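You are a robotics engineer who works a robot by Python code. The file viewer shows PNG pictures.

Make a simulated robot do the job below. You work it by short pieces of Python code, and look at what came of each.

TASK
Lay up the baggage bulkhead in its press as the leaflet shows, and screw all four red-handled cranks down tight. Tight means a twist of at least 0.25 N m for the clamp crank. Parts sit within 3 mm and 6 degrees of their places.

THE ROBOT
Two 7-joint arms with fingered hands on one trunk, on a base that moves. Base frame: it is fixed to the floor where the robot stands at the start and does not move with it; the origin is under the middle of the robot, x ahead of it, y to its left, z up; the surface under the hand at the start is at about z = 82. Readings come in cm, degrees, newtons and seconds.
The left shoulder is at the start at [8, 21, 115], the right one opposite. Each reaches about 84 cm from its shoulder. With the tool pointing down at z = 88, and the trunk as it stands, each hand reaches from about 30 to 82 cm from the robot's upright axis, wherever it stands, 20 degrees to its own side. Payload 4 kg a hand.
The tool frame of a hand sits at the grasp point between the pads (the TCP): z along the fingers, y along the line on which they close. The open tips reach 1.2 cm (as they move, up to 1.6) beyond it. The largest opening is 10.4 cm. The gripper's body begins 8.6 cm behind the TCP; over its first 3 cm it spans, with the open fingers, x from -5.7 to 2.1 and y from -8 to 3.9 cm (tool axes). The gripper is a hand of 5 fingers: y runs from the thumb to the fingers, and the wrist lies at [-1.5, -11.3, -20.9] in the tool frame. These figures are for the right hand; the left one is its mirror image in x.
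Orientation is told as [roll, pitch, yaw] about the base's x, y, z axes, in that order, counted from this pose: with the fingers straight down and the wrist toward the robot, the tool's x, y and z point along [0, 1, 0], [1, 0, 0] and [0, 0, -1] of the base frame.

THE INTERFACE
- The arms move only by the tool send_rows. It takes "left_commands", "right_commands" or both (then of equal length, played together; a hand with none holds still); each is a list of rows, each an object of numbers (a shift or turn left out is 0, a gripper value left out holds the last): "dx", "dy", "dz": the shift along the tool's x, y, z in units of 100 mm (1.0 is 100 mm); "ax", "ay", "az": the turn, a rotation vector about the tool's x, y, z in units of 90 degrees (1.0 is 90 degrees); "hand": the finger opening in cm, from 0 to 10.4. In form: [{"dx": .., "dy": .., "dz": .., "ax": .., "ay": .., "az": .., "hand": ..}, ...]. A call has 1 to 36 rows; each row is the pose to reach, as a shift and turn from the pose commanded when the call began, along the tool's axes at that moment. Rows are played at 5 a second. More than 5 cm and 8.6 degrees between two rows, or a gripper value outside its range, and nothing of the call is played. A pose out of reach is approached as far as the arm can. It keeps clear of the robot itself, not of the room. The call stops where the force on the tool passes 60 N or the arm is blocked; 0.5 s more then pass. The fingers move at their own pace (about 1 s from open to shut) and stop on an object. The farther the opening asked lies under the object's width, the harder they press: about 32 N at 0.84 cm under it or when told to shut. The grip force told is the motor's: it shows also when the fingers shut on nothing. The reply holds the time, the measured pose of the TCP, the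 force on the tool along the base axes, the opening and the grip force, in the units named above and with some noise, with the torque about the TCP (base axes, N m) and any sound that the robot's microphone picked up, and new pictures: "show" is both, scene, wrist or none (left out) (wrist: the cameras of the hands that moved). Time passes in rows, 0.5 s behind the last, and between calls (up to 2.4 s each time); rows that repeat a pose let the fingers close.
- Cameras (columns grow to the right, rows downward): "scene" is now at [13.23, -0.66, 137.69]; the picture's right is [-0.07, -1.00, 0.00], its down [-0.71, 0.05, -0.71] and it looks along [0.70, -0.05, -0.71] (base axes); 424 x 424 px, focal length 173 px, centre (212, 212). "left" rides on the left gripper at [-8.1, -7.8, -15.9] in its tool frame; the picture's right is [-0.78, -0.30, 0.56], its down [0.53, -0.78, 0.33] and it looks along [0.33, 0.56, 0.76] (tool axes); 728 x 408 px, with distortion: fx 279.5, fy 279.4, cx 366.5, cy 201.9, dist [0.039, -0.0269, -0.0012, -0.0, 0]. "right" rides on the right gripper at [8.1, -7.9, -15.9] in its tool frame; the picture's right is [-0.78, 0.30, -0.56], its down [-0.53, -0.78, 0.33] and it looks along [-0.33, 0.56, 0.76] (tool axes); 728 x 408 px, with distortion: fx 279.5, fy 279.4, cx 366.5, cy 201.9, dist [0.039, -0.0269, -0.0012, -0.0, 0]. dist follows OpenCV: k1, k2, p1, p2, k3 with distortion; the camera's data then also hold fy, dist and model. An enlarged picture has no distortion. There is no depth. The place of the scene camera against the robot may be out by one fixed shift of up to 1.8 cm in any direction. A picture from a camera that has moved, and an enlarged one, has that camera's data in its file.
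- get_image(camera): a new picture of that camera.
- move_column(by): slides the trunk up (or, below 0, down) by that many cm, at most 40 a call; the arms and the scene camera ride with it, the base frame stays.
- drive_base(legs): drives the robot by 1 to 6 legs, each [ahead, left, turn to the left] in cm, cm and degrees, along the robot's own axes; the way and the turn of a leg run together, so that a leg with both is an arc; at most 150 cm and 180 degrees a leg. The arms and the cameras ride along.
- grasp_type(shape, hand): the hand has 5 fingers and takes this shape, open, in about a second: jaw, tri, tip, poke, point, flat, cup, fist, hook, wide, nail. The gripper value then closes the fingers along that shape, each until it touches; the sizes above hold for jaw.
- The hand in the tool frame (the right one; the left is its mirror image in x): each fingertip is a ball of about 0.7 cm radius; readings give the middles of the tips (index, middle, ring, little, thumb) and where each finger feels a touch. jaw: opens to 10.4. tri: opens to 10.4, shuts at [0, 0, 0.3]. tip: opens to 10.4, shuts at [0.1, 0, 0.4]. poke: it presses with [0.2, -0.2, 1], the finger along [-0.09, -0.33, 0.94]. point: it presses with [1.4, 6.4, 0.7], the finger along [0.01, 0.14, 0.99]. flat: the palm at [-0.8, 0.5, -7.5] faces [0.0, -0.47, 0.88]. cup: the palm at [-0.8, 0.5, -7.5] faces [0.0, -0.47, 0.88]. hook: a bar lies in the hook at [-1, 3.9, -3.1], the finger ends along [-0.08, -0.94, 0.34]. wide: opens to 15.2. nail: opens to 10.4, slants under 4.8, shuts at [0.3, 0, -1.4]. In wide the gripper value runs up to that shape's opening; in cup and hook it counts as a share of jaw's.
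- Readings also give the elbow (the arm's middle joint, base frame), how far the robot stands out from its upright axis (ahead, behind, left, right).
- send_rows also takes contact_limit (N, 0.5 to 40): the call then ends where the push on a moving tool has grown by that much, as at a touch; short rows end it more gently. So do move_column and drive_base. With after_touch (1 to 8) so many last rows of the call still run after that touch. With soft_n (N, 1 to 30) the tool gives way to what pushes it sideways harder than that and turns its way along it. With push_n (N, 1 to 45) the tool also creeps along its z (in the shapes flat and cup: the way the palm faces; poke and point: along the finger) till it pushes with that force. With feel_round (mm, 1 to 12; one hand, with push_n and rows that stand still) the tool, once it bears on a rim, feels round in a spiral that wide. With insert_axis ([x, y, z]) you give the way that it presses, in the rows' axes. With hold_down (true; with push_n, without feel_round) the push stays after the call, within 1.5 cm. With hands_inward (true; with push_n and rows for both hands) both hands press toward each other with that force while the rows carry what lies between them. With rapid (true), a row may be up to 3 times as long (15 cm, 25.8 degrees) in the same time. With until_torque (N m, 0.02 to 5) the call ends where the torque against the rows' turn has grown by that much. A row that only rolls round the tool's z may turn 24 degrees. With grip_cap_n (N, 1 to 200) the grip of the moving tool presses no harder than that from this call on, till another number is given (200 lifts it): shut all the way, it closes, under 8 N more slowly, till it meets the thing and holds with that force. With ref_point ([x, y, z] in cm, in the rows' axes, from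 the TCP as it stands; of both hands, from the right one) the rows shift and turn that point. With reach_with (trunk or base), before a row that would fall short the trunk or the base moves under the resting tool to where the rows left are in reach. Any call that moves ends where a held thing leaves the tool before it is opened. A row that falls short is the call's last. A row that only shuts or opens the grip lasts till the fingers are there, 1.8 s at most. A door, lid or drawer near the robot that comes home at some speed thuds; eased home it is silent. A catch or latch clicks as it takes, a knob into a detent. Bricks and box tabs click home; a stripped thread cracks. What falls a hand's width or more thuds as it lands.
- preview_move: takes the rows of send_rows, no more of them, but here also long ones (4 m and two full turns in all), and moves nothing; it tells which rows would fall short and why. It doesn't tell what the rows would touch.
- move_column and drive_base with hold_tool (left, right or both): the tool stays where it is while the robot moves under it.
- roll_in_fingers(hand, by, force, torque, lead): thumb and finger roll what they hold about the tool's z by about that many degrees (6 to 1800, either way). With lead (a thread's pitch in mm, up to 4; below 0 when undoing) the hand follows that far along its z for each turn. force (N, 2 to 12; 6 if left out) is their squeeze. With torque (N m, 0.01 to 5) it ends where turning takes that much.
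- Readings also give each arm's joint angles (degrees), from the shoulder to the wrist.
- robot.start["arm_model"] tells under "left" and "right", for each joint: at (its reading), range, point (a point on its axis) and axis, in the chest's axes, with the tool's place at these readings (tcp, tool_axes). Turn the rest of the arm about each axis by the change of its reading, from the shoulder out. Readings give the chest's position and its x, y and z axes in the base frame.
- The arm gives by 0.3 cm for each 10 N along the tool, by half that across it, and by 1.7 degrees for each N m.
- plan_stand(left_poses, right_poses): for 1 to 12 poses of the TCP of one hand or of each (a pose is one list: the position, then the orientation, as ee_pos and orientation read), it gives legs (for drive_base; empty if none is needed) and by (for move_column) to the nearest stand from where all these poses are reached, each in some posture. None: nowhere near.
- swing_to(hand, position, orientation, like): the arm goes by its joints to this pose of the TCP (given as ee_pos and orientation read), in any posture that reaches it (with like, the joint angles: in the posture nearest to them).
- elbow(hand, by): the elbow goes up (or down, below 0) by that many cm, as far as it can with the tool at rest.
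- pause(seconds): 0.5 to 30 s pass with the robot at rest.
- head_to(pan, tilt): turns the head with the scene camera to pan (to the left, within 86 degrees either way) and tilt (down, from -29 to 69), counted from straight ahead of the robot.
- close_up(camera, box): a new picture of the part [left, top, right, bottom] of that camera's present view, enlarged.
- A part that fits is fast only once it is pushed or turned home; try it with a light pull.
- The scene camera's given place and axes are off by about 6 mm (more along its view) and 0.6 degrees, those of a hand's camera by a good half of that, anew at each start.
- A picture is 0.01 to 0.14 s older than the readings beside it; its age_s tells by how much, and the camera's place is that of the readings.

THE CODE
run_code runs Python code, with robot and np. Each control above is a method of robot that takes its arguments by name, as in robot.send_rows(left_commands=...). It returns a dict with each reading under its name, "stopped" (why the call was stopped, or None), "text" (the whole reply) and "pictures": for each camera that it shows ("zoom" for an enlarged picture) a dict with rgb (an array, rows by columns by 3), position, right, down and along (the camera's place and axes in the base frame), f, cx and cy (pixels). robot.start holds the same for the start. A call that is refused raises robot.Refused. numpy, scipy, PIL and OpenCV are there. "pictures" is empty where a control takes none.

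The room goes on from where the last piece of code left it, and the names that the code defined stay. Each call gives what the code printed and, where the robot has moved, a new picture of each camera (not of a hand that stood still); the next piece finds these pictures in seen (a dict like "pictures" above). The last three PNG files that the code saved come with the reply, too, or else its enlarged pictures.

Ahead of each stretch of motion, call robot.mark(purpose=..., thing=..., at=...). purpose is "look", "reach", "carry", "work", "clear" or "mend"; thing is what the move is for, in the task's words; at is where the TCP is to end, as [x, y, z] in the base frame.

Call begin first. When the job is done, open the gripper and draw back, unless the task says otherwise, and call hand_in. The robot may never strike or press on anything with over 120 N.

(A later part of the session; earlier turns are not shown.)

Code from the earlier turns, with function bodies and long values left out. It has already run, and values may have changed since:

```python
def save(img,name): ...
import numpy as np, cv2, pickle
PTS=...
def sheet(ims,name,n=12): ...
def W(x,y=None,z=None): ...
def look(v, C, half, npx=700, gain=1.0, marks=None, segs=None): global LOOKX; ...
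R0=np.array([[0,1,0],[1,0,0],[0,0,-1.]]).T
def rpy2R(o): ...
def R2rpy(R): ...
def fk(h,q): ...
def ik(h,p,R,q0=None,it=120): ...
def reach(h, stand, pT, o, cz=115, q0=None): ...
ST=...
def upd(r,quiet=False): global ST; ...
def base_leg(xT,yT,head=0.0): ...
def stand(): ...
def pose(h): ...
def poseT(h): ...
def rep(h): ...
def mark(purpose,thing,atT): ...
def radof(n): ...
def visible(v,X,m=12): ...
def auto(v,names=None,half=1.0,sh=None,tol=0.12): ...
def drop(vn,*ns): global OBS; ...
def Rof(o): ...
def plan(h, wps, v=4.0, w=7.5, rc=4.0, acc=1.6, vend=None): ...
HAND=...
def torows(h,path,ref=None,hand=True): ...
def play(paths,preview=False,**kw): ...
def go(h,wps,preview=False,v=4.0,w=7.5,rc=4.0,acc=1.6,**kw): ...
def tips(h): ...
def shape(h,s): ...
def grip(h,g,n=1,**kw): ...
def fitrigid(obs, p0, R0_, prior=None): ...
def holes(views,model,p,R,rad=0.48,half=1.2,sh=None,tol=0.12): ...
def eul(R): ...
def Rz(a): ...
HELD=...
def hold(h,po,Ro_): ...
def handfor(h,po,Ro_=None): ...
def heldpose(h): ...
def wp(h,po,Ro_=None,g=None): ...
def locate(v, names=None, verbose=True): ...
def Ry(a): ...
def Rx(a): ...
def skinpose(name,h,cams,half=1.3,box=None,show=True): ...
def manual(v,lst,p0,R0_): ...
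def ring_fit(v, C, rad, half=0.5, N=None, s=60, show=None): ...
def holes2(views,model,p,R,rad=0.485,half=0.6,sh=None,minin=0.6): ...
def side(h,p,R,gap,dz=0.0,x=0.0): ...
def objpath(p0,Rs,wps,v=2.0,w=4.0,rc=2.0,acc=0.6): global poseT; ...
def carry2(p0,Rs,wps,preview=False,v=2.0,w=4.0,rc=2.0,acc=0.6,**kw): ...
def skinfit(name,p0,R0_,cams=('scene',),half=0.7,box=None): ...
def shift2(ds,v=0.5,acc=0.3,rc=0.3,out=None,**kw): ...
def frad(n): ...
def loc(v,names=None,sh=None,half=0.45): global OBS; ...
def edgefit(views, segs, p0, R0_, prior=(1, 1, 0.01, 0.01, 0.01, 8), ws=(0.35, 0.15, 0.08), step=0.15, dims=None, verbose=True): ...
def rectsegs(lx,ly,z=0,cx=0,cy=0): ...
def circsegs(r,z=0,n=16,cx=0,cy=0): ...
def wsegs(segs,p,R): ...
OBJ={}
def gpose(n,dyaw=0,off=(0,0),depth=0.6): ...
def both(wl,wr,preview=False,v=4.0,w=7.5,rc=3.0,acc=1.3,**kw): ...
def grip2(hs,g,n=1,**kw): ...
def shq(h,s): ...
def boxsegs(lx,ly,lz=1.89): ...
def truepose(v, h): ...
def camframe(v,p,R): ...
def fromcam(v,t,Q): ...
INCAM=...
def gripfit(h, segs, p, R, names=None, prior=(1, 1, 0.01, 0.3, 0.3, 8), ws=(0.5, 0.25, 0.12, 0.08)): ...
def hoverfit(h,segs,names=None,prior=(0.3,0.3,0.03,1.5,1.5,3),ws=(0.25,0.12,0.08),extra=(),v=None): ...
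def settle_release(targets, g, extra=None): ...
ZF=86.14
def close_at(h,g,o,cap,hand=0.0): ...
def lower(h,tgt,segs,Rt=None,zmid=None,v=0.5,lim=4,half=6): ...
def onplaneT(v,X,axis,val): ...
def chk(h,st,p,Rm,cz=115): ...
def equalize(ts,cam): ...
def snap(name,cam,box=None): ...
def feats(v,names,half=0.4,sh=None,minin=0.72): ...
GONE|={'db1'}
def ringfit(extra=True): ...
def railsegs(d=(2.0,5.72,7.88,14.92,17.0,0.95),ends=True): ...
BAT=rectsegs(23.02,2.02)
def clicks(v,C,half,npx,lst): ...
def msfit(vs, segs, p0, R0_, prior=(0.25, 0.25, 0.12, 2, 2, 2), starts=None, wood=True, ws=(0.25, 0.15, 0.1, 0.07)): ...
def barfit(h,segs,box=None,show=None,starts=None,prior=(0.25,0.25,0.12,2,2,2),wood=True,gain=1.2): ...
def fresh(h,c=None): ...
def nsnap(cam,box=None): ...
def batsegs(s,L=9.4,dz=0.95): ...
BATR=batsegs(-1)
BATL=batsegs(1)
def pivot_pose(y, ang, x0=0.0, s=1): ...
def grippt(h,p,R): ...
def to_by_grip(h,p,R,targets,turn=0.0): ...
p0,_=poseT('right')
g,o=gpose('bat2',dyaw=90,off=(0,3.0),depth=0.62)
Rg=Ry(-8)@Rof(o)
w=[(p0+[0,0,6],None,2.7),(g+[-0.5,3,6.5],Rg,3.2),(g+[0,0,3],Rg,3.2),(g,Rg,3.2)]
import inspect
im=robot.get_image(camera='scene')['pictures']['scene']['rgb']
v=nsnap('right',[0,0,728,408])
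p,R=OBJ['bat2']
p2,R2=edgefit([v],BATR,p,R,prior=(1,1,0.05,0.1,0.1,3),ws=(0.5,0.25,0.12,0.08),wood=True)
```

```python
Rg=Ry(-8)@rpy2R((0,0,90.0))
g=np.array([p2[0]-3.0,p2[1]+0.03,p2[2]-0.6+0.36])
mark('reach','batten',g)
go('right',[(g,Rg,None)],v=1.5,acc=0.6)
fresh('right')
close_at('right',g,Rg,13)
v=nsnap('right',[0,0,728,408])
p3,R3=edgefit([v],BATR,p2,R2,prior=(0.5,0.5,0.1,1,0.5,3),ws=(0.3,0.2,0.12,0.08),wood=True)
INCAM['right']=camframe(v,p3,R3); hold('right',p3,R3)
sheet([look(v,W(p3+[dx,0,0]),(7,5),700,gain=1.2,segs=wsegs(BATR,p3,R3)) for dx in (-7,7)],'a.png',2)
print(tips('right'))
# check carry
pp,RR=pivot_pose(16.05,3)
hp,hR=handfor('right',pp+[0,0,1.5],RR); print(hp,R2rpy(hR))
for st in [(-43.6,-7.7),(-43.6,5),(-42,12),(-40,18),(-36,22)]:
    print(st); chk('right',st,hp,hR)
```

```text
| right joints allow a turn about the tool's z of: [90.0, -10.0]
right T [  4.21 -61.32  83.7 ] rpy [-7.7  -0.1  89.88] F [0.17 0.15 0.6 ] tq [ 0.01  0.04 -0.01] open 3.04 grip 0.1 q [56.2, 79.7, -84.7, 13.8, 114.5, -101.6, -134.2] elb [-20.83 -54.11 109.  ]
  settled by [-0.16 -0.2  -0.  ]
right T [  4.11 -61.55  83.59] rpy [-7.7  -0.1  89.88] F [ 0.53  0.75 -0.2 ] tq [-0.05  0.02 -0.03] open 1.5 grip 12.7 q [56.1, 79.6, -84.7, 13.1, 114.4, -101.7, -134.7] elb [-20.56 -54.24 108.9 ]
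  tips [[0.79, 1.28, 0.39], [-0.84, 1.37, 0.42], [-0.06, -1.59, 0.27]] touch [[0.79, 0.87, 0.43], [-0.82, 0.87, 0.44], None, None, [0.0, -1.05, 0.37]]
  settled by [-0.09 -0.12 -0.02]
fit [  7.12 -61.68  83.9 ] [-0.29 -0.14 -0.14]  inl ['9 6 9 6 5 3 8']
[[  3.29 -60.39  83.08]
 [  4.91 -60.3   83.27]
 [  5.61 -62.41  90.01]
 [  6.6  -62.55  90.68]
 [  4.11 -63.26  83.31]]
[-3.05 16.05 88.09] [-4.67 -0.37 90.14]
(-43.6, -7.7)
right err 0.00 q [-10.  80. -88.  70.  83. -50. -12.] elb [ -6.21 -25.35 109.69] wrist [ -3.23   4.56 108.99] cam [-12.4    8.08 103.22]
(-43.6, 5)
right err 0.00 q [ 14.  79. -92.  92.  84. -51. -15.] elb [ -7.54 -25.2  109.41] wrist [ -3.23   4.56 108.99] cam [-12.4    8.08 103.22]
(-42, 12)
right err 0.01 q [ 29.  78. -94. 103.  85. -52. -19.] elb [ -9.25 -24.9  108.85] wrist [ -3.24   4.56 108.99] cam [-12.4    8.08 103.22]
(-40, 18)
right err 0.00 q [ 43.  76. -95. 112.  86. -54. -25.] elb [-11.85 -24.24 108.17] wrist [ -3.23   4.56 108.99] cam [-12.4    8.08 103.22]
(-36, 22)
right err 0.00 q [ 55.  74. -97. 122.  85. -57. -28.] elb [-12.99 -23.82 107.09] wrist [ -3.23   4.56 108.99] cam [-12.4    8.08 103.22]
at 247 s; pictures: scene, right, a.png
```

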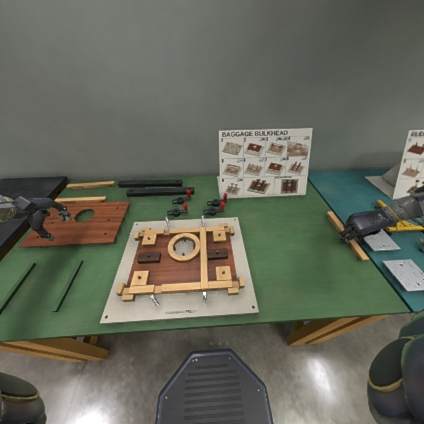

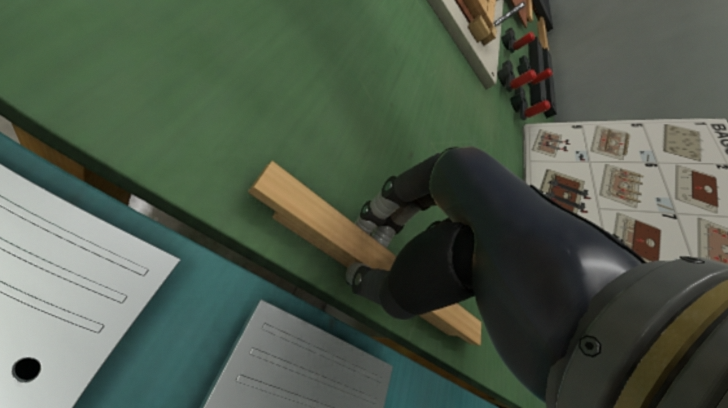

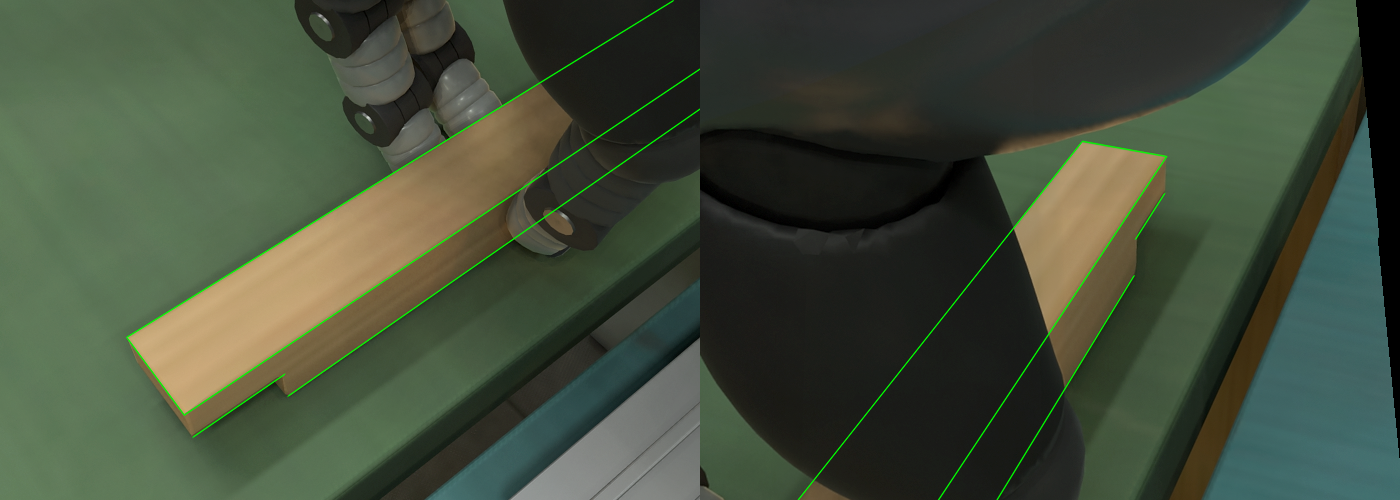

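```python
h='right'
pp,RR=pivot_pose(16.05,2.5)
hov=pp+[0,0,1.5]
p0,R0h=heldpose(h)
w=[wp(h,p0+[-0.5,0.8,4.0],R0h),wp(h,[0,-40,92.5],Ry(1)),wp(h,[0,12.5,92.5],RR),wp(h,hov+[0,0,1.8],RR),wp(h,hov,RR)]
go(h,w,preview=True)
mark('carry','batten',handfor(h,[0,16,ZF],np.eye(3))[0])
go(h,w,v=3.6,rc=2.5,acc=0.9)
p,R,vs=barfit(h,BATR,box=[100,200,280,330],show=[(-9,0,0),(9,0,0)])
print(p,eul(R),'front',p+R@[-11.5,0,-0.95],'rear',p+R@[11.5,0,-0.95])
```

```text
25 rows: every row is in reach
right fingertips at the last pose, as now bent (base frame): [[79.0, 20.2, 87.1], [80.6, 19.9, 87.2], [81.1, 17.6, 93.9], [82.0, 17.3, 94.6], [79.1, 17.2, 87.3]]
| right joints allow a turn about the tool's z of: [150.0, -70.0]
right T [-2.83 16.17 87.65] rpy [-5.4  -0.2  89.98] F [-0.22  1.29 -0.7 ] tq [-0.02 -0.04  0.  ] open 1.36 grip 13.4 q [-10.5, 85.1, -96.0, 71.6, 87.5, -45.1, -9.6] elb [ -5.72 -25.27 112.24]
  settled by [-0.18 -0.04 -0.1 ]
r91 loc [ 0.    0.05 -0.03 -0.05 -0.03 -0.04] scFL:0.9 B4:0.6 B5:0.1 B6:0.2 pBL:0.4 pFL:1.7 sFL:0.3
score 66.5 fit [ 0.16 16.02 87.69] [ 0.23  3.99 -0.11]  inl ['9 6 9 6 3 9 6', '0 2 9 3 3 0 4']
   slip [ 0.04 -0.08 -0.08] [ 0.49  1.81 -0.18]
[ 0.16 16.02 87.69] [ 0.23  3.99 -0.11] front [-11.38  16.04  87.54] rear [11.57 16.   85.94]
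at 254 s; pictures: scene, right, a.png
```

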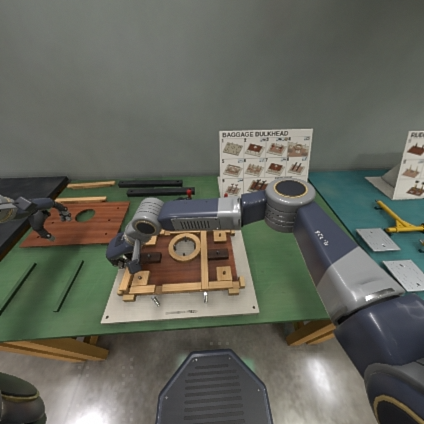

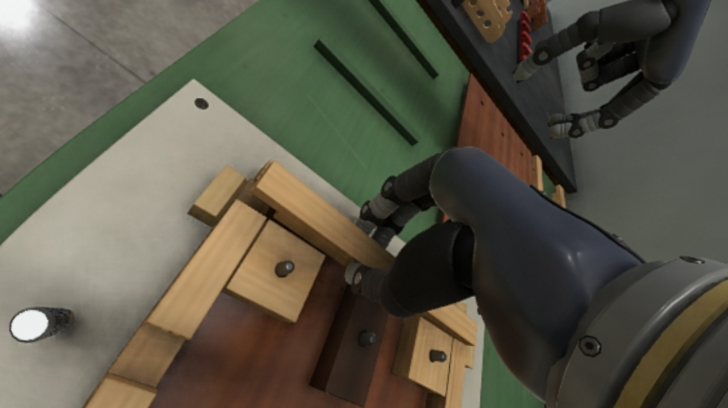

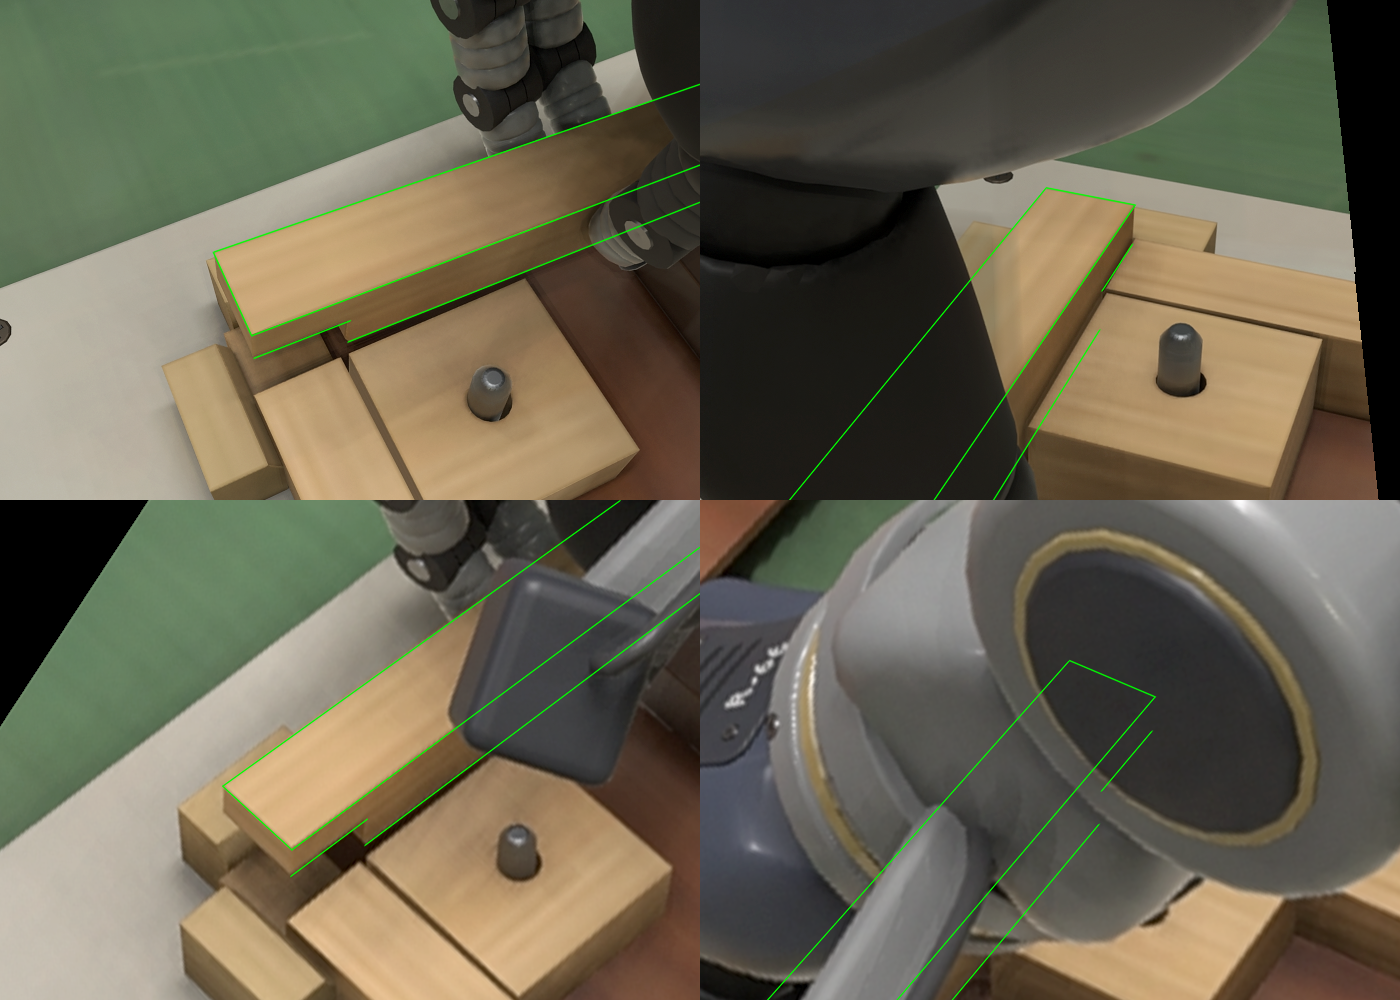

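```python
mark('carry','batten',handfor(h,[0,16,ZF],np.eye(3))[0])
w=to_by_grip(h,p,R,[pivot_pose(16.02,3.6,-0.04),pivot_pose(16.02,1.5,-0.02),pivot_pose(16.02,0.15,0)],turn=0.6)
r=go(h,w,v=0.45,acc=0.25,rc=0.3,contact_limit=4)
p,R,vs=barfit(h,BATR,box=[100,200,280,330],show=[(-9,0,0),(9,0,0)],prior=(0.25,0.25,0.25,2,3,2))
print(p,eul(R),'front',p+R@[-11.5,0,0],'rear',p+R@[11.5,0,0])
```

```text
| right joints allow a turn about the tool's z of: [150.0, -70.0]
right T [-3.05 16.18 85.74] rpy [-7.7   0.2  89.98] F [-0.36  1.04 -0.7 ] tq [-0.04 -0.02 -0.01] open 1.4 grip 13.0 q [-11.0, 84.0, -98.2, 72.4, 82.8, -42.9, -6.7] elb [ -5.44 -24.88 111.77]
  settled by [-0.19 -0.02  0.13]
r93 loc [ 0.04  0.15  0.04 -0.05  0.01  0.01] scFL:0.9 B4:0.6 B5:0.2 pBL:0.6 pML:1.0 pFL:1.2 sFL:0.5
score 43.5 fit [ 0.03 16.12 85.93] [0.89 1.75 0.39]  inl ['2 4 9 4 2 2 0', '2 1 9 4 0 0 3']
   slip [ 0.01  0.09 -0.14] [ 1.01 -0.03  0.53]
[ 0.03 16.12 85.93] [0.89 1.75 0.39] front [-11.46  16.04  86.28] rear [11.53 16.2  85.57]
at 255 s; pictures: scene, right, a.png
```

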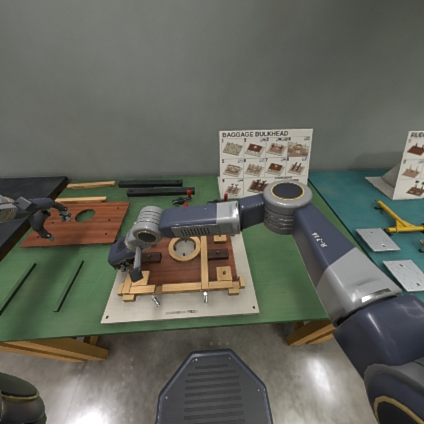

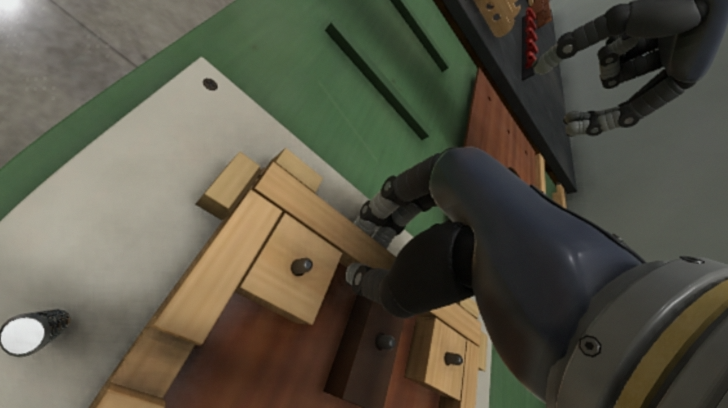

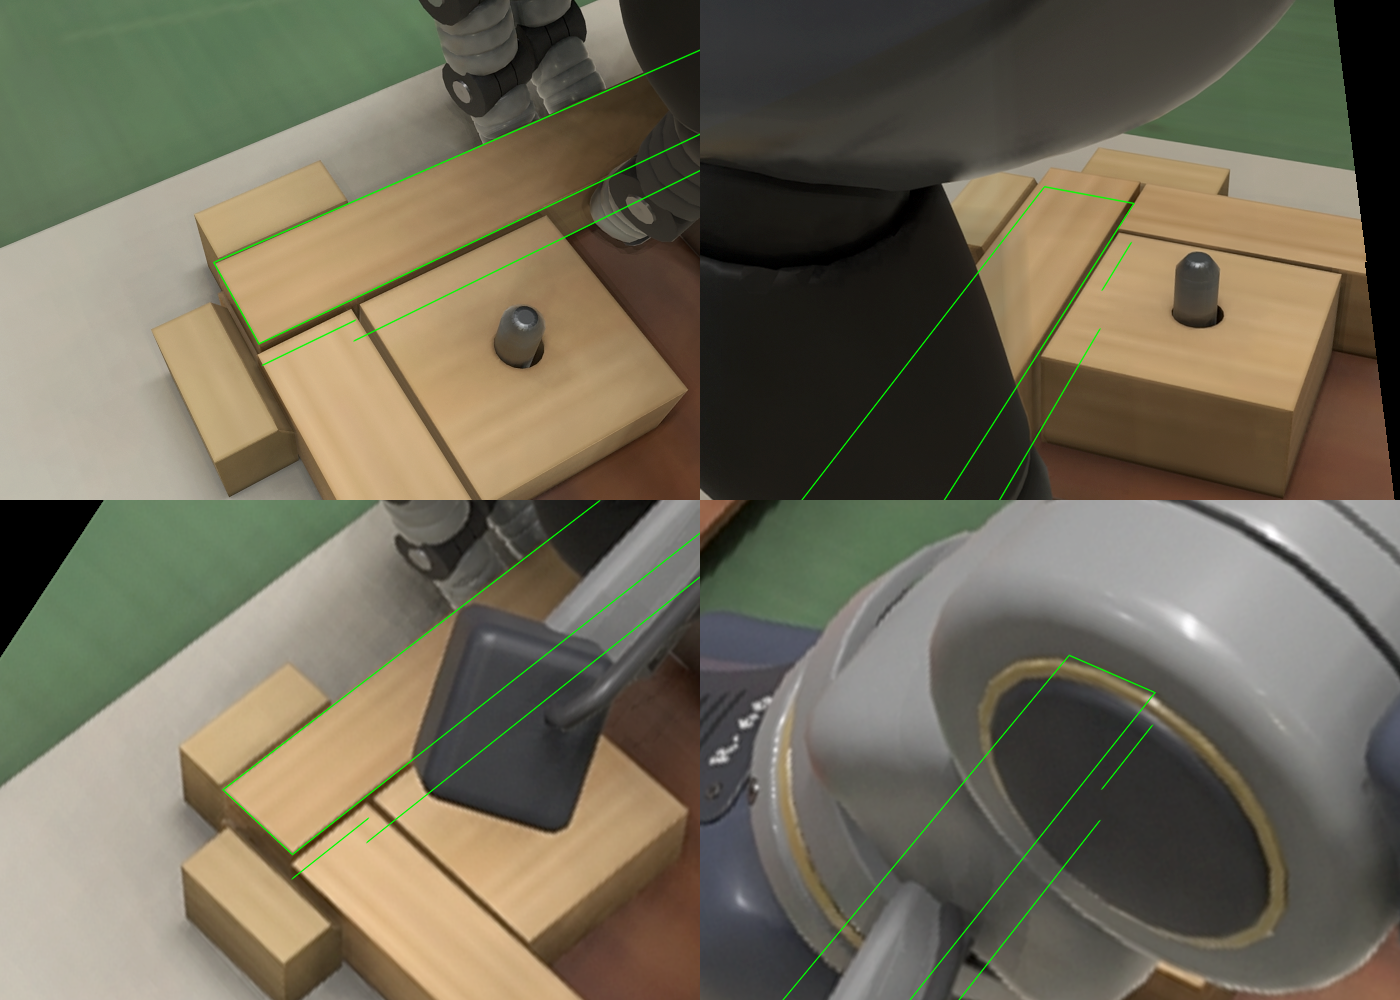

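```python
p,R=edgefit(vs,BAT,np.array([0,16.03,ZF+0.05]),np.eye(3),prior=(0.2,0.2,0.1,0.5,0.6,1),ws=(0.15,0.1,0.07),wood=True)
mark('clear','batten',poseT(h)[0])
ph,Rh=poseT(h)
rows=torows(h,[(ph+[0,0,-0.08],Rh,None),(ph+[0,0,-0.08],Rh,2.6)])
upd(robot.send_rows(right_commands=rows)); HAND[h]=2.6; rep(h)
v=nsnap(h,[0,0,728,408]); loc(v); sv=nsnap('scene',[100,200,280,330]); locate(sv,verbose=None)
p,R=edgefit([v,sv],BAT,np.array([0,16.03,ZF]),np.eye(3),prior=(0.2,0.2,0.1,0.5,0.6,1),ws=(0.15,0.1,0.07),wood=True)
sheet([look(u,W(p+R@np.array(q,float)),(7,5),700,gain=1.2,segs=wsegs(BAT,p,R)) for u in (v,) for q in [(-9,0,0),(9,0,0)]],'a.png',2)
# plan left picks
for st in [(-31,22),(-31,26),(-33,26)]:
    print(st)
    for n in ('bat3','bat4'):
        for lean in (0,8):
            pb,Rb=OBJ[n]; yaw=eul(Rb)[2]-90
            gp=pb+Rb@[-3,0,-0.24]
            print(n,lean,end=' '); chk('left',st,gp,Ry(-lean)@rpy2R((0,0,yaw)))
    for y in (6.8,-16):
        chk('left',st,[-3,y,86],rpy2R((0,0,-90)))
```

```text
fit [ 0.06 16.07 86.12] [0.1  0.33 0.08]  inl ['8 6 9 6', '0 1 9 3']
right T [-3.01 16.15 85.78] rpy [-7.7   0.2  89.98] F [-0.63 -0.78 -0.5 ] tq [-0.01 -0.03  0.02] open 2.48 grip 0.1 q [-11.0, 83.9, -98.2, 72.4, 82.7, -42.9, -6.7] elb [ -5.84 -25.1  111.7 ]
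  settled by [-0.16  0.02  0.08]
r95 loc [-0.04  0.1   0.05 -0.01  0.02 -0.08] scFL:1.0 B4:0.5 B5:0.1 pBL:0.4 pML:0.9 pFL:1.3 sFL:0.4
fit [ 0.04 16.1  86.02] [ 0.45 -0.24 -0.09]  inl ['8 7 9 6', '0 1 6 3']
(-31, 22)
bat3 0 left err 0.00 q [ 35.  54. -54.  68.  32. -67.  16.] elb [-4.61 57.85 96.48] wrist [ 23.01  49.13 104.59] cam [26.52 39.54 99.56]
bat3 8 left err 0.00 q [ 39.  48. -54.  75.  26. -60.  17.] elb [-7.27 57.69 94.06] wrist [ 20.21  49.13 102.8 ] cam [24.38 39.54 98.31]
bat4 0 left err 0.01 q [ 10.  76. -46.  12.  43. -47.   2.] elb [  5.06  49.32 106.32] wrist [ 35.08  48.75 104.6 ] cam [39.13 39.38 99.57]
bat4 8 left err 0.01 q [ 17.  67. -48.  30.  36. -44.  11.] elb [  2.44  52.46 102.12] wrist [ 32.27  48.75 102.81] cam [36.99 39.38 98.39]
left err 0.00 q [  0.  44. -69. 104.  49. -78.  -5.] elb [-2.44 44.88 93.19] wrist [ -1.51  18.15 106.93] cam [-11.1   14.65 101.9 ]
left err 0.00 q [-44.  68. -61.  49.  57. -59.  -5.] elb [ -2.11  25.14 102.86] wrist [ -1.51  -4.65 106.93] cam [-11.1   -8.15 101.9 ]
(-31, 26)
bat3 0 left err 0.01 q [ 31.  54. -55.  69.  30. -68.  22.] elb [-3.62 60.53 96.47] wrist [ 23.    49.13 104.59] cam [26.52 39.54 99.56]
bat3 8 left err 0.00 q [ 35.  48. -56.  76.  22. -62.  23.] elb [-6.23 60.52 94.08] wrist [ 20.2   49.13 102.8 ] cam [24.38 39.54 98.31]
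bat4 0 left err 0.01 q [  7.  75. -47.  14.  40. -48.   9.] elb [  5.21  51.95 105.92] wrist [ 35.08  48.75 104.6 ] cam [39.13 39.38 99.57]
bat4 8 left err 0.02 q [ 14.  67. -49.  32.  32. -45.  18.] elb [  2.86  55.   101.98] wrist [ 32.27  48.75 102.81] cam [36.99 39.38 98.39]
left err 0.01 q [ -8.  49. -67.  97.  50. -74.  -2.] elb [-0.85 45.65 94.76] wrist [ -1.51  18.16 106.93] cam [-11.1   14.65 101.9 ]
left err 0.00 q [-54.  73. -58.  32.  61. -55. -12.] elb [ -4.82  25.19 105.16] wrist [ -1.51  -4.65 106.93] cam [-11.1   -8.15 101.9 ]
(-33, 26)
bat3 0 left err 0.00 q [ 28.  57. -54.  63.  31. -66.  20.] elb [-4.19 59.88 97.59] wrist [ 23.01  49.13 104.59] cam [26.52 39.54 99.56]
bat3 8 left err 0.01 q [ 32.  51. -55.  70.  24. -60.  23.] elb [-6.71 60.15 95.14] wrist [ 20.2   49.13 102.8 ] cam [24.38 39.54 98.31]
bat4 0 left err 0.88 q [  2.  79. -45.   2.  43. -42.   4.] elb [  4.1   49.63 108.01] wrist [ 33.96  48.7  104.48] cam [39.13 39.38 99.57]
bat4 8 left err 0.00 q [  9.  71. -47.  18.  36. -40.  12.] elb [  2.5   52.62 104.29] wrist [ 32.28  48.75 102.81] cam [36.99 39.38 98.39]
left err 0.00 q [ -7.  50. -67.  94.  52. -73.  -5.] elb [-2.32 45.89 95.35] wrist [ -1.51  18.15 106.93] cam [-11.1   14.65 101.9 ]
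left err 0.00 q [-54.  74. -57.  28.  64. -54. -16.] elb [ -6.81  24.93 105.77] wrist [ -1.51  -4.65 106.93] cam [-11.1   -8.15 101.9 ]
at 257 s; pictures: scene, right, a.png
```

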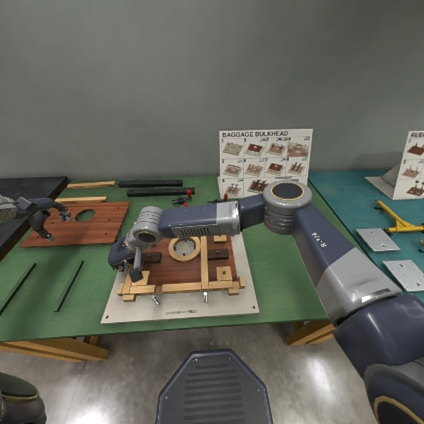

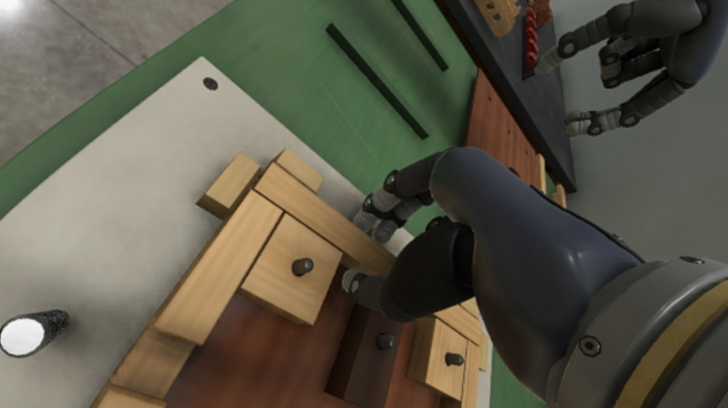

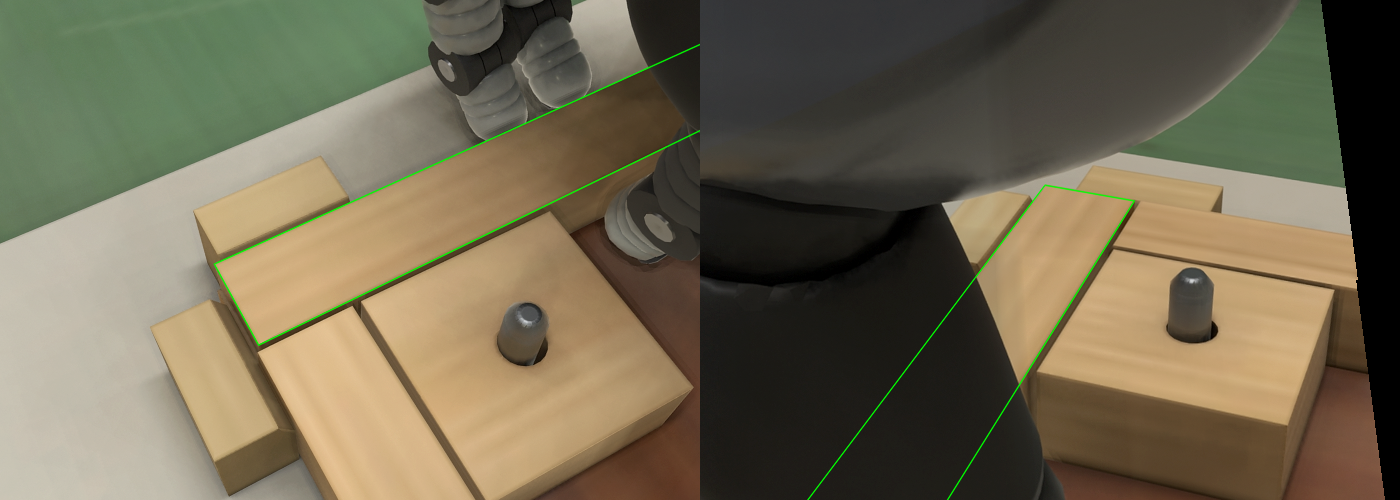

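```python
ph,Rh=poseT('right')
st=stand()
S1=np.array([-30.9,23.5]); d=np.r_[S1-st[:2],0]
pr=np.array([-14,-33,99.0])-d
wr=[(ph+[0,0,7],None,None),(np.array([-8,-30,98.]),(0,0,45),None),(pr,(0,0,-5),None)]
wl=[(np.array([33,47.7,95.])-d,Ry(-3)@rpy2R((0,0,3)),3.2)]
P={'right':plan('right',wr,4.0,7.5,4.0,1.2),'left':plan('left',wl,3.0,7.5,3.0,1.0)}
pl,Rl=poseT('left')
P['left']=[(pl,Rl,HAND['left'])]*(len(P['right'])-len(P['left']))+P['left']
print(len(P['right']),pr)
r=play(P,preview=True)
chk('right',st[:2],pr,rpy2R((0,0,-5)))
```

```text
28 [-26.73 -64.18  99.  ]
28 rows: right hand would fall short: row 21, 22, 23, 24, 25, 26, 27, 28 (row 21: joint 1, 6 at its end (1 is at the shoulder); short by 2.1 cm and 3.0 degrees; another posture of the arm reaches the last pose; with reach_with the robot looks for a place from which the rows are in reach)
left fingertips at the last pose, as now bent (base frame): [[105.5, 11.7, 94.8], [105.9, 13.5, 94.9], [101.5, 16.0, 100.6], [101.6, 17.1, 101.2], [98.2, 14.1, 94.5]]
right fingertips at the last pose, as now bent (base frame): [[39.0, -53.2, 98.1], [38.4, -54.9, 98.1], [35.4, -55.6, 104.2], [34.8, -56.6, 104.8], [34.8, -52.7, 98.2]]
right err 9.93 q [ 107.  124. -133.   76.  164.  -60.  -64.] elb [-44.15 -51.32 132.9 ] wrist [-27.92 -72.7  119.35] cam [-33.85 -55.43 114.9 ]
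at 257 s; pictures: scene
```

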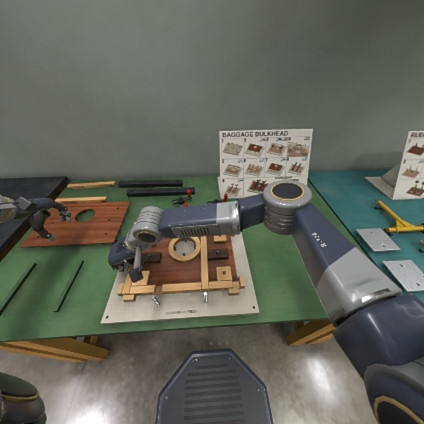

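```python
def follow(h,path,st=None,q=None,cz=115):
    st=stand()[:2] if st is None else st
    q=ST[h+'_joint angles'] if q is None else q; o=np.array([st[0]+0.35,st[1],cz]); worst=0; zmin=999
    for p,R,_ in path:
        q,e=ik(h,p-o,R,q); worst=max(worst,e); zmin=min(zmin,fk(h,q)[2][3][2]+cz)
    pts=fk(h,q)[2]+o
    print(h,'worst %.2f'%worst,'q',np.round(q),'elb',pts[3],'wrist',pts[5],'min elbow z %.1f'%zmin); return q
for tgt,o in [((-6,-33,97),Rz(-35)@Ry(-15)@R0),((-6,-33,97),Rz(-15)@Ry(-15)@R0),((0,-35,97),Rz(-20)@Ry(-10)@R0),((-12,-33,97),Rz(-45)@Ry(-20)@R0)]:
    pr=np.array(tgt,float)-d
    wr=[(ph+[0,0,7],None,None),(np.array([-3,-25,97.]),(0,0,35),None),(pr,o,None)]
    pa=plan('right',wr,4.0,7.5,4.0,1.2); follow('right',pa)
    r=robot.preview_move(right_commands=torows('right',pa)); print(len(pa),r['text'][:300])
```

```text
right worst 0.02 q [107.  32. -26. 118.  47. -96. -16.] elb [-40.64 -42.24  88.66] wrist [-33.01 -56.01 114.27] min elbow z 88.5
27 every row is in reach
right fingertips at the last pose, as now bent (base frame): [[46.6, -56.3, 96.6], [45.2, -57.5, 96.6], [41.3, -55.4, 101.8], [40.2, -55.9, 102.4], [43.3, -53.9, 95.7]]
right worst 0.02 q [ 107.   38.  -23.  106.   64. -101.  -33.] elb [-41.25 -44.6   90.14] wrist [-34.94 -61.39 114.27] min elbow z 89.7
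27 every row is in reach
right fingertips at the last pose, as now bent (base frame): [[46.8, -55.6, 96.6], [45.9, -57.1, 96.6], [41.5, -56.5, 101.8], [40.7, -57.3, 102.4], [42.8, -54.4, 95.7]]
right worst 0.02 q [107.  49. -42. 101.  60. -89. -17.] elb [-43.17 -48.93  94.11] wrist [-27.17 -62.52 115.63] min elbow z 93.7
27 every row is in reach
right fingertips at the last pose, as now bent (base frame): [[52.1, -59.1, 96.5], [51.1, -60.6, 96.4], [47.2, -60.0, 102.0], [46.3, -60.7, 102.5], [48.2, -57.6, 95.8]]
right worst 0.02 q [107.  23. -12. 125.  44. -97. -23.] elb [-38.8  -37.89  86.58] wrist [-38.4  -52.64 112.78] min elbow z 86.4
28 every row is in reach
right fingertips at the last pose, as now bent (base frame): [[40.5, -55.1, 96.8], [39.0, -56.1, 96.8], [35.3, -53.0, 101.6], [34.1, -53.2, 102.1], [37.8, -52.3, 95.5]]
at 257 s; pictures: scene
```

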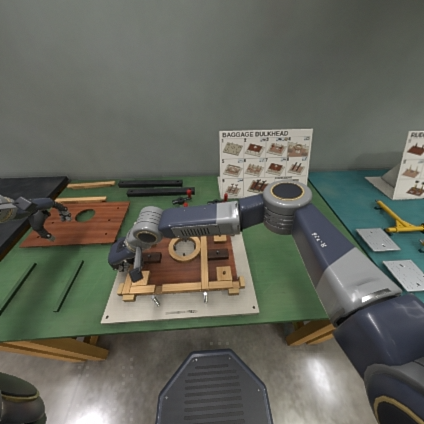

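```python
pr=np.array((0,-35,97.))-d
wr=[(ph+[0,0,7],None,None),(np.array([-3,-25,97.]),(0,0,35),None),(pr,Rz(-20)@Ry(-10)@R0,None)]
P={'right':plan('right',wr,4.0,7.5,4.0,1.2),'left':plan('left',wl,3.0,7.5,3.0,1.0)}
P['left']=[(pl,Rl,HAND['left'])]*(len(P['right'])-len(P['left']))+P['left']
mark('clear','batten',pr)
play(P)
mark('reach','batten',[46.5,47.9,83.7])
r=upd(robot.drive_base(legs=[base_leg(*S1)])); print(stand()); rep('left'); rep('right')
v=nsnap('left',[0,0,728,408]); loc(v)
fits={}
for n in ('bat3','bat4'):
    p,R=OBJ[n]; fits[n]=edgefit([v],BATL,p,R,prior=(1,1,0.05,0.1,0.1,3),ws=(0.5,0.25,0.12,0.08),wood=True)
sheet([look(v,W(fits[n][0]),(14,7),900,gain=1.2,segs=wsegs(BATL,*fits[n])) for n in fits],'a.png',1)
```

```text
| left joints allow a turn about the tool's z of: [100.0, -120.0] / right joints allow a turn about the tool's z of: [80.0, -160.0]
right T [-12.73 -66.14  96.46] rpy [  0.5   -9.6  -20.02] F [-0.7   0.34  0.4 ] tq [ 0.02 -0.   -0.02] open 2.48 grip 0.0 q [95.8, 42.9, -25.3, 101.3, 52.4, -97.3, -23.4] elb [-38.19 -47.34  91.8 ]
left T [20.22 16.34 95.07] rpy [-0.5  -2.9   2.98] F [-0.17 -0.97 -0.4 ] tq [0.01 0.   0.01] open 3.19 grip 0.0 q [35.6, 62.2, -50.1, 81.0, 33.9, -82.8, 24.4] elb [-15.2   29.8   99.82]
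[-30.74  23.39  -0.62]
left T [33.09 47.73 95.1 ] rpy [-0.2  -2.9   2.88] F [-0.51  0.8   0.6 ] tq [ 0.03 -0.01  0.  ] open 3.19 grip 0.2 q [35.5, 62.2, -50.2, 81.1, 33.7, -82.8, 24.3] elb [-2.14 60.73 99.65]
right T [  0.3  -35.01  96.48] rpy [  0.4   -9.7  -20.02] F [ 0.12  0.75 -0.1 ] tq [-0.   -0.03 -0.05] open 2.48 grip 0.0 q [95.8, 42.9, -25.3, 101.2, 52.4, -97.3, -23.5] elb [-25.19 -16.39  91.63]
l97 loc [ 0.06  0.01  0.03 -0.02  0.01  0.04] B3:0.1 B6:0.2 br1a:0.4 br2a:0.4
fit [34.4  50.66 83.85] [-0.35  0.05 89.94]  inl ['0 5 9 5 3 0 4']
fit [46.39 50.93 83.87] [-0.54 -0.13 93.43]  inl ['8 7 9 6 1 4 8']
at 267 s; pictures: scene, right, left, a.png
```

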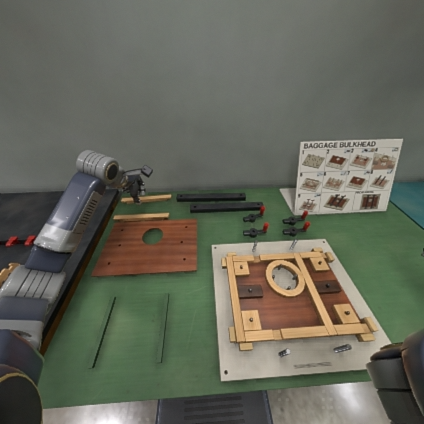

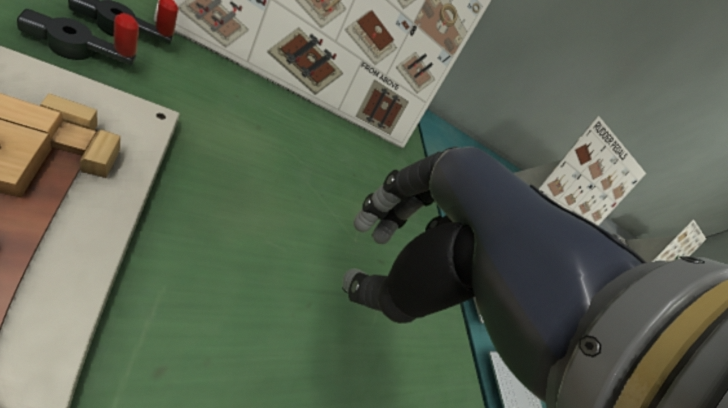

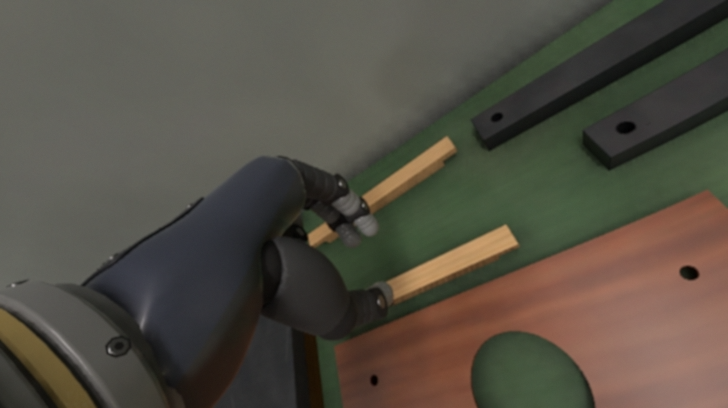

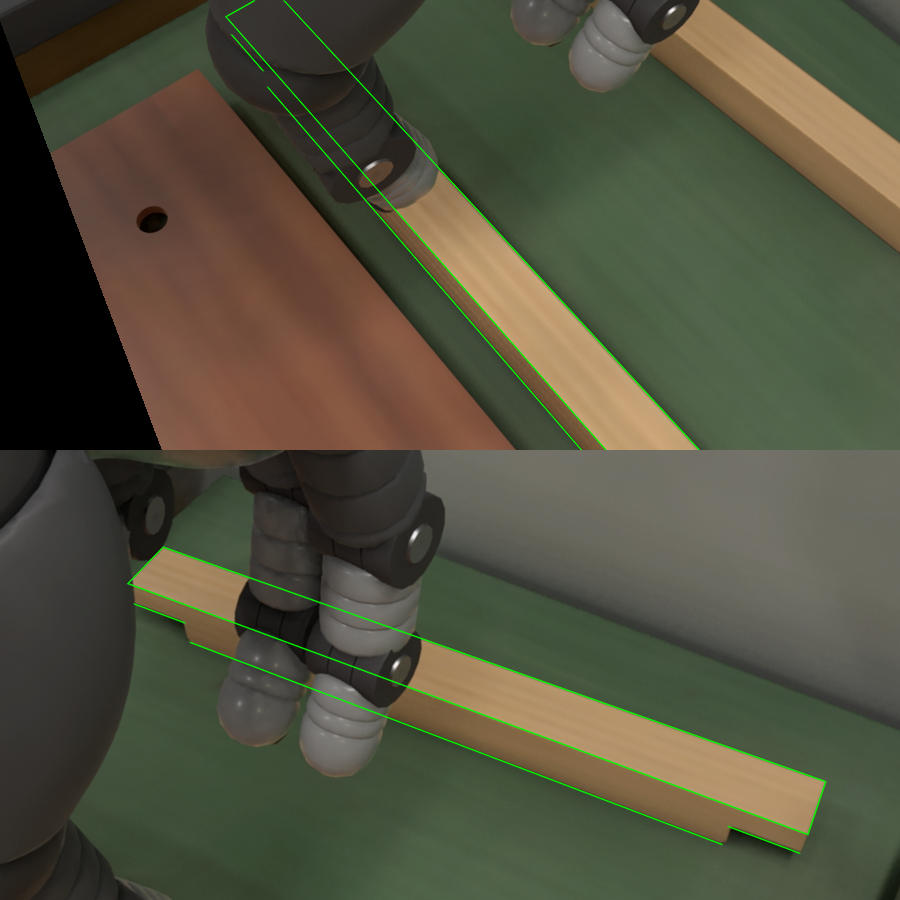

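```python
h='left'
pb,Rb=fits['bat4']; yaw=eul(Rb)[2]-90
Rg=Rz(yaw)@Ry(-2.5)@R0
g=np.r_[(pb+Rz(yaw+90)@[-3,0,0])[:2],83.9-0.6+0.36]
w=[(g+[-0.3,0,4.0],Rg,None),(g+[0,0,1.9],Rg,None)]
go(h,w+[(g,Rg,None)],preview=True)
mark('reach','batten',g)
go(h,w,v=2.8,rc=2.0,acc=0.9,)
v=nsnap(h,[0,0,728,408])
p2,R2=edgefit([v],BATL,pb,Rb,prior=(1,1,0.05,0.1,0.1,3),ws=(0.5,0.25,0.12,0.08),wood=True)
print(tips(h))
sheet([look(v,W(p2+R2@[dx,0,0]),(7,5),700,gain=1.2,segs=wsegs(BATL,p2,R2)) for dx in (-7,7)],'a.png',2)
```

```text
8 rows: every row is in reach
left fingertips at the last pose, as now bent (base frame): [[137.3, 36.2, 83.3], [137.6, 37.9, 83.3], [134.7, 40.1, 89.2], [134.8, 41.2, 89.8], [132.8, 37.9, 83.2]]
| left joints allow a turn about the tool's z of: [30.0, -40.0]
left T [46.57 47.86 85.45] rpy [-0.1  -2.6   3.28] F [-0.1  -1.26  0.  ] tq [-0.04  0.05  0.01] open 3.19 grip 0.0 q [14.5, 71.0, -45.8, 28.0, 35.9, -52.0, 10.9] elb [  4.41  52.91 103.66]
  settled by [0.08 0.04 0.02]
fit [46.46 50.93 83.8 ] [-0.73 -0.28 93.4 ]  inl ['3 5 9 6 5 7 9']
[[48.98 47.21 85.18]
 [48.91 48.94 85.17]
 [45.58 50.38 91.03]
 [45.35 51.47 91.64]
 [44.3  47.7  85.  ]]
at 269 s; pictures: scene, left, a.png
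```

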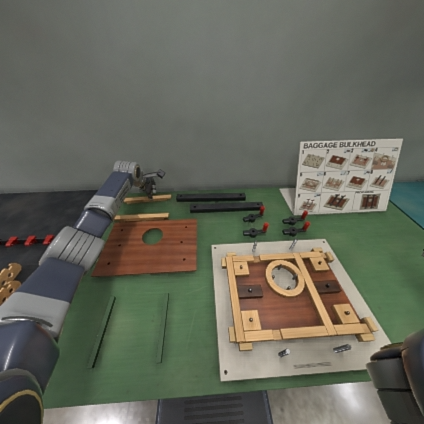

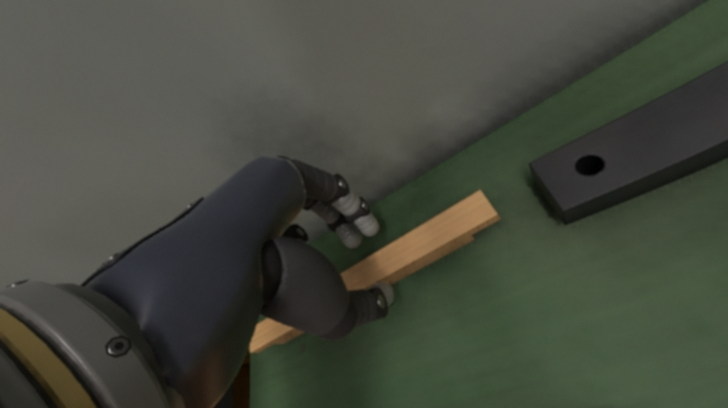

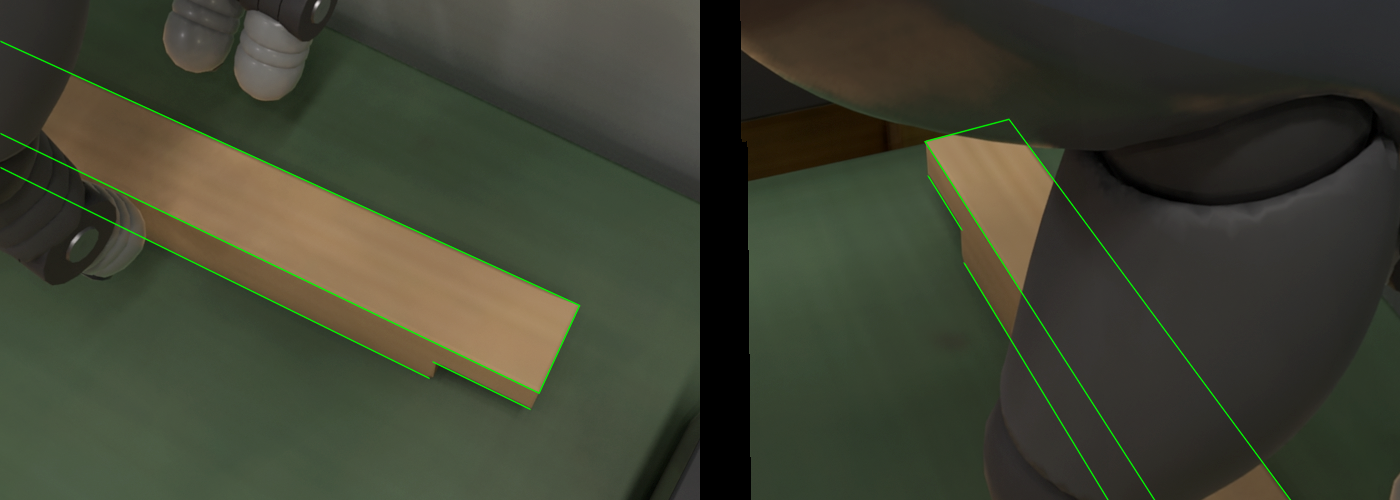

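```python
def down_close(h,g,Rg,cap,v=1.0,hand=0.0):
    pa=[(a,b,None) for a,b,c in plan(h,[(g,Rg,None)],v=v,acc=0.6)]
    rows=torows(h,pa+[pa[-1]]); rows.append(dict(rows[-1],hand=hand))
    r=upd(robot.send_rows(**{h+'_commands':rows},grip_cap_n=cap)); HAND[h]=hand; rep(h); print('  tips',[ST[h+'_fingertips'][i] for i in (0,1,4)],'touch',ST.get(h+'_touch'))
g=np.r_[(p2+Rz(93.4)@[-3,0,0])[:2],83.85-0.6+0.36]
mark('reach','batten',g)
down_close(h,g,Rg,14)
v=nsnap(h,[0,0,728,408])
p3,R3=edgefit([v],BATL,p2,R2,prior=(0.5,0.5,0.1,0.5,1.5,3),ws=(0.3,0.2,0.12,0.08),wood=True)
INCAM[h]=camframe(v,p3,R3); hold(h,p3,R3)
sheet([look(v,W(p3+R3@[dx,0,0]),(7,5),700,gain=1.2,segs=wsegs(BATL,p3,R3)) for dx in (-7,7)],'a.png',2)
print(tips(h))
pp,RR=pivot_pose(-16.05,1.5)
hov=pp+[0,0,1.9]
w=[wp(h,p3+[-1,0,4.5],R3),wp(h,[22,27,94],Rz(50)),wp(h,[0,-11,93.5],RR),wp(h,hov+[0,0,2.0],RR),wp(h,hov,RR)]
pa=plan(h,w,3.6,7.5,3,0.9); follow(h,pa); go(h,w,preview=True,v=3.6,rc=3,acc=0.9)
for p_,R_,_ in pa:
    t,Q=HELD[h]; pb_=p_+R_@t; Rb_=R_@Q; print(np.round(pb_+Rb_@[-11.5,0,-1.9],1),np.round(pb_+Rb_@[11.5,0,-1.9],1))
```

```text
left T [46.59 47.93 83.74] rpy [-0.1  -2.6   3.68] F [ 0.41 -0.41  0.  ] tq [0.05 0.01 0.01] open 1.59 grip 14.1 q [13.8, 69.9, -45.8, 26.3, 35.3, -49.8, 11.3] elb [  4.07  52.68 103.11]
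  tips [[-0.97, 1.54, 0.35], [0.85, 1.52, 0.41], [-0.06, -1.49, 0.26]] touch [[-0.91, 0.99, 0.38], [0.93, 0.96, 0.34], None, None, [0.06, -1.01, 0.32]]
  settled by [ 0.02 -0.1   0.09]
fit [46.44 50.87 83.92] [-1.12  0.01 93.75]  inl ['3 4 9 5 5 4 9']
[[48.22 46.96 83.54]
 [48.09 48.77 83.48]
 [45.47 50.32 89.57]
 [45.38 51.4  90.17]
 [45.14 47.68 83.5 ]]
left worst 0.01 q [-46.  70. -57.  46.  59. -59.  -7.] elb [ -2.28  25.42 103.83] wrist [ -0.93  -4.18 108.93] min elbow z 97.0
30 rows: every row is in reach
left fingertips at the last pose, as now bent (base frame): [[70.5, -13.9, 87.5], [72.2, -14.3, 87.5], [74.5, -12.5, 93.6], [75.6, -12.7, 94.2], [72.1, -11.2, 87.5]]
[47.1 39.4 82.6] [45.6 62.3 82.6]
[46.8 39.4 84. ] [45.3 62.3 84. ]
[45.9 39.1 86. ] [44.7 62.  86. ]
[43.4 37.3 87. ] [43.4 60.3 87. ]
[40.1 35.  87.6] [41.9 57.9 87.6]
[36.8 32.7 88.2] [40.4 55.4 88.2]
[33.5 30.4 88.7] [38.9 52.8 88.8]
[30.2 28.2 89.3] [37.4 50.1 89.3]
[27.  26.1 89.9] [35.8 47.3 89.9]
[23.7 24.  90.4] [34.2 44.4 90.5]
[20.5 21.9 91. ] [32.6 41.5 91. ]
[17.4 19.9 91.6] [30.9 38.5 91.6]
[14.4 17.8 92. ] [29.3 35.2 92. ]
[11.9 15.3 92.1] [28.1 31.6 92. ]
[ 9.5 12.7 92.1] [26.9 27.8 92. ]
[ 7.1 10.2 92. ] [25.6 23.9 91.9]
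[ 4.8  7.7 92. ] [24.2 20.  91.8]
[ 2.6  5.2 92. ] [22.8 16.1 91.8]
[ 0.3  2.7 92. ] [21.3 12.1 91.7]
[-1.9  0.3 92. ] [19.8  8.1 91.6]
[-4.  -2.1 92. ] [18.1  4.1 91.5]
[-6.1 -4.5 91.9] [16.4  0.  91.5]
[-8.2 -6.9 91.9] [14.7 -4.1 91.4]
[-10.1  -9.3  91.9] [12.8 -8.1 91.3]
[-11.3 -11.5  91.4] [ 11.7 -11.3  90.8]
[-11.5 -13.6  90.3] [ 11.5 -13.6  89.7]
[-11.5 -15.3  89.2] [ 11.5 -15.3  88.6]
[-11.5 -16.   88.1] [ 11.5 -16.   87.5]
[-11.5 -16.   87.2] [ 11.5 -16.1  86.6]
[-11.5 -16.   86.7] [ 11.5 -16.1  86.1]
at 271 s; pictures: scene, left, a.png
```

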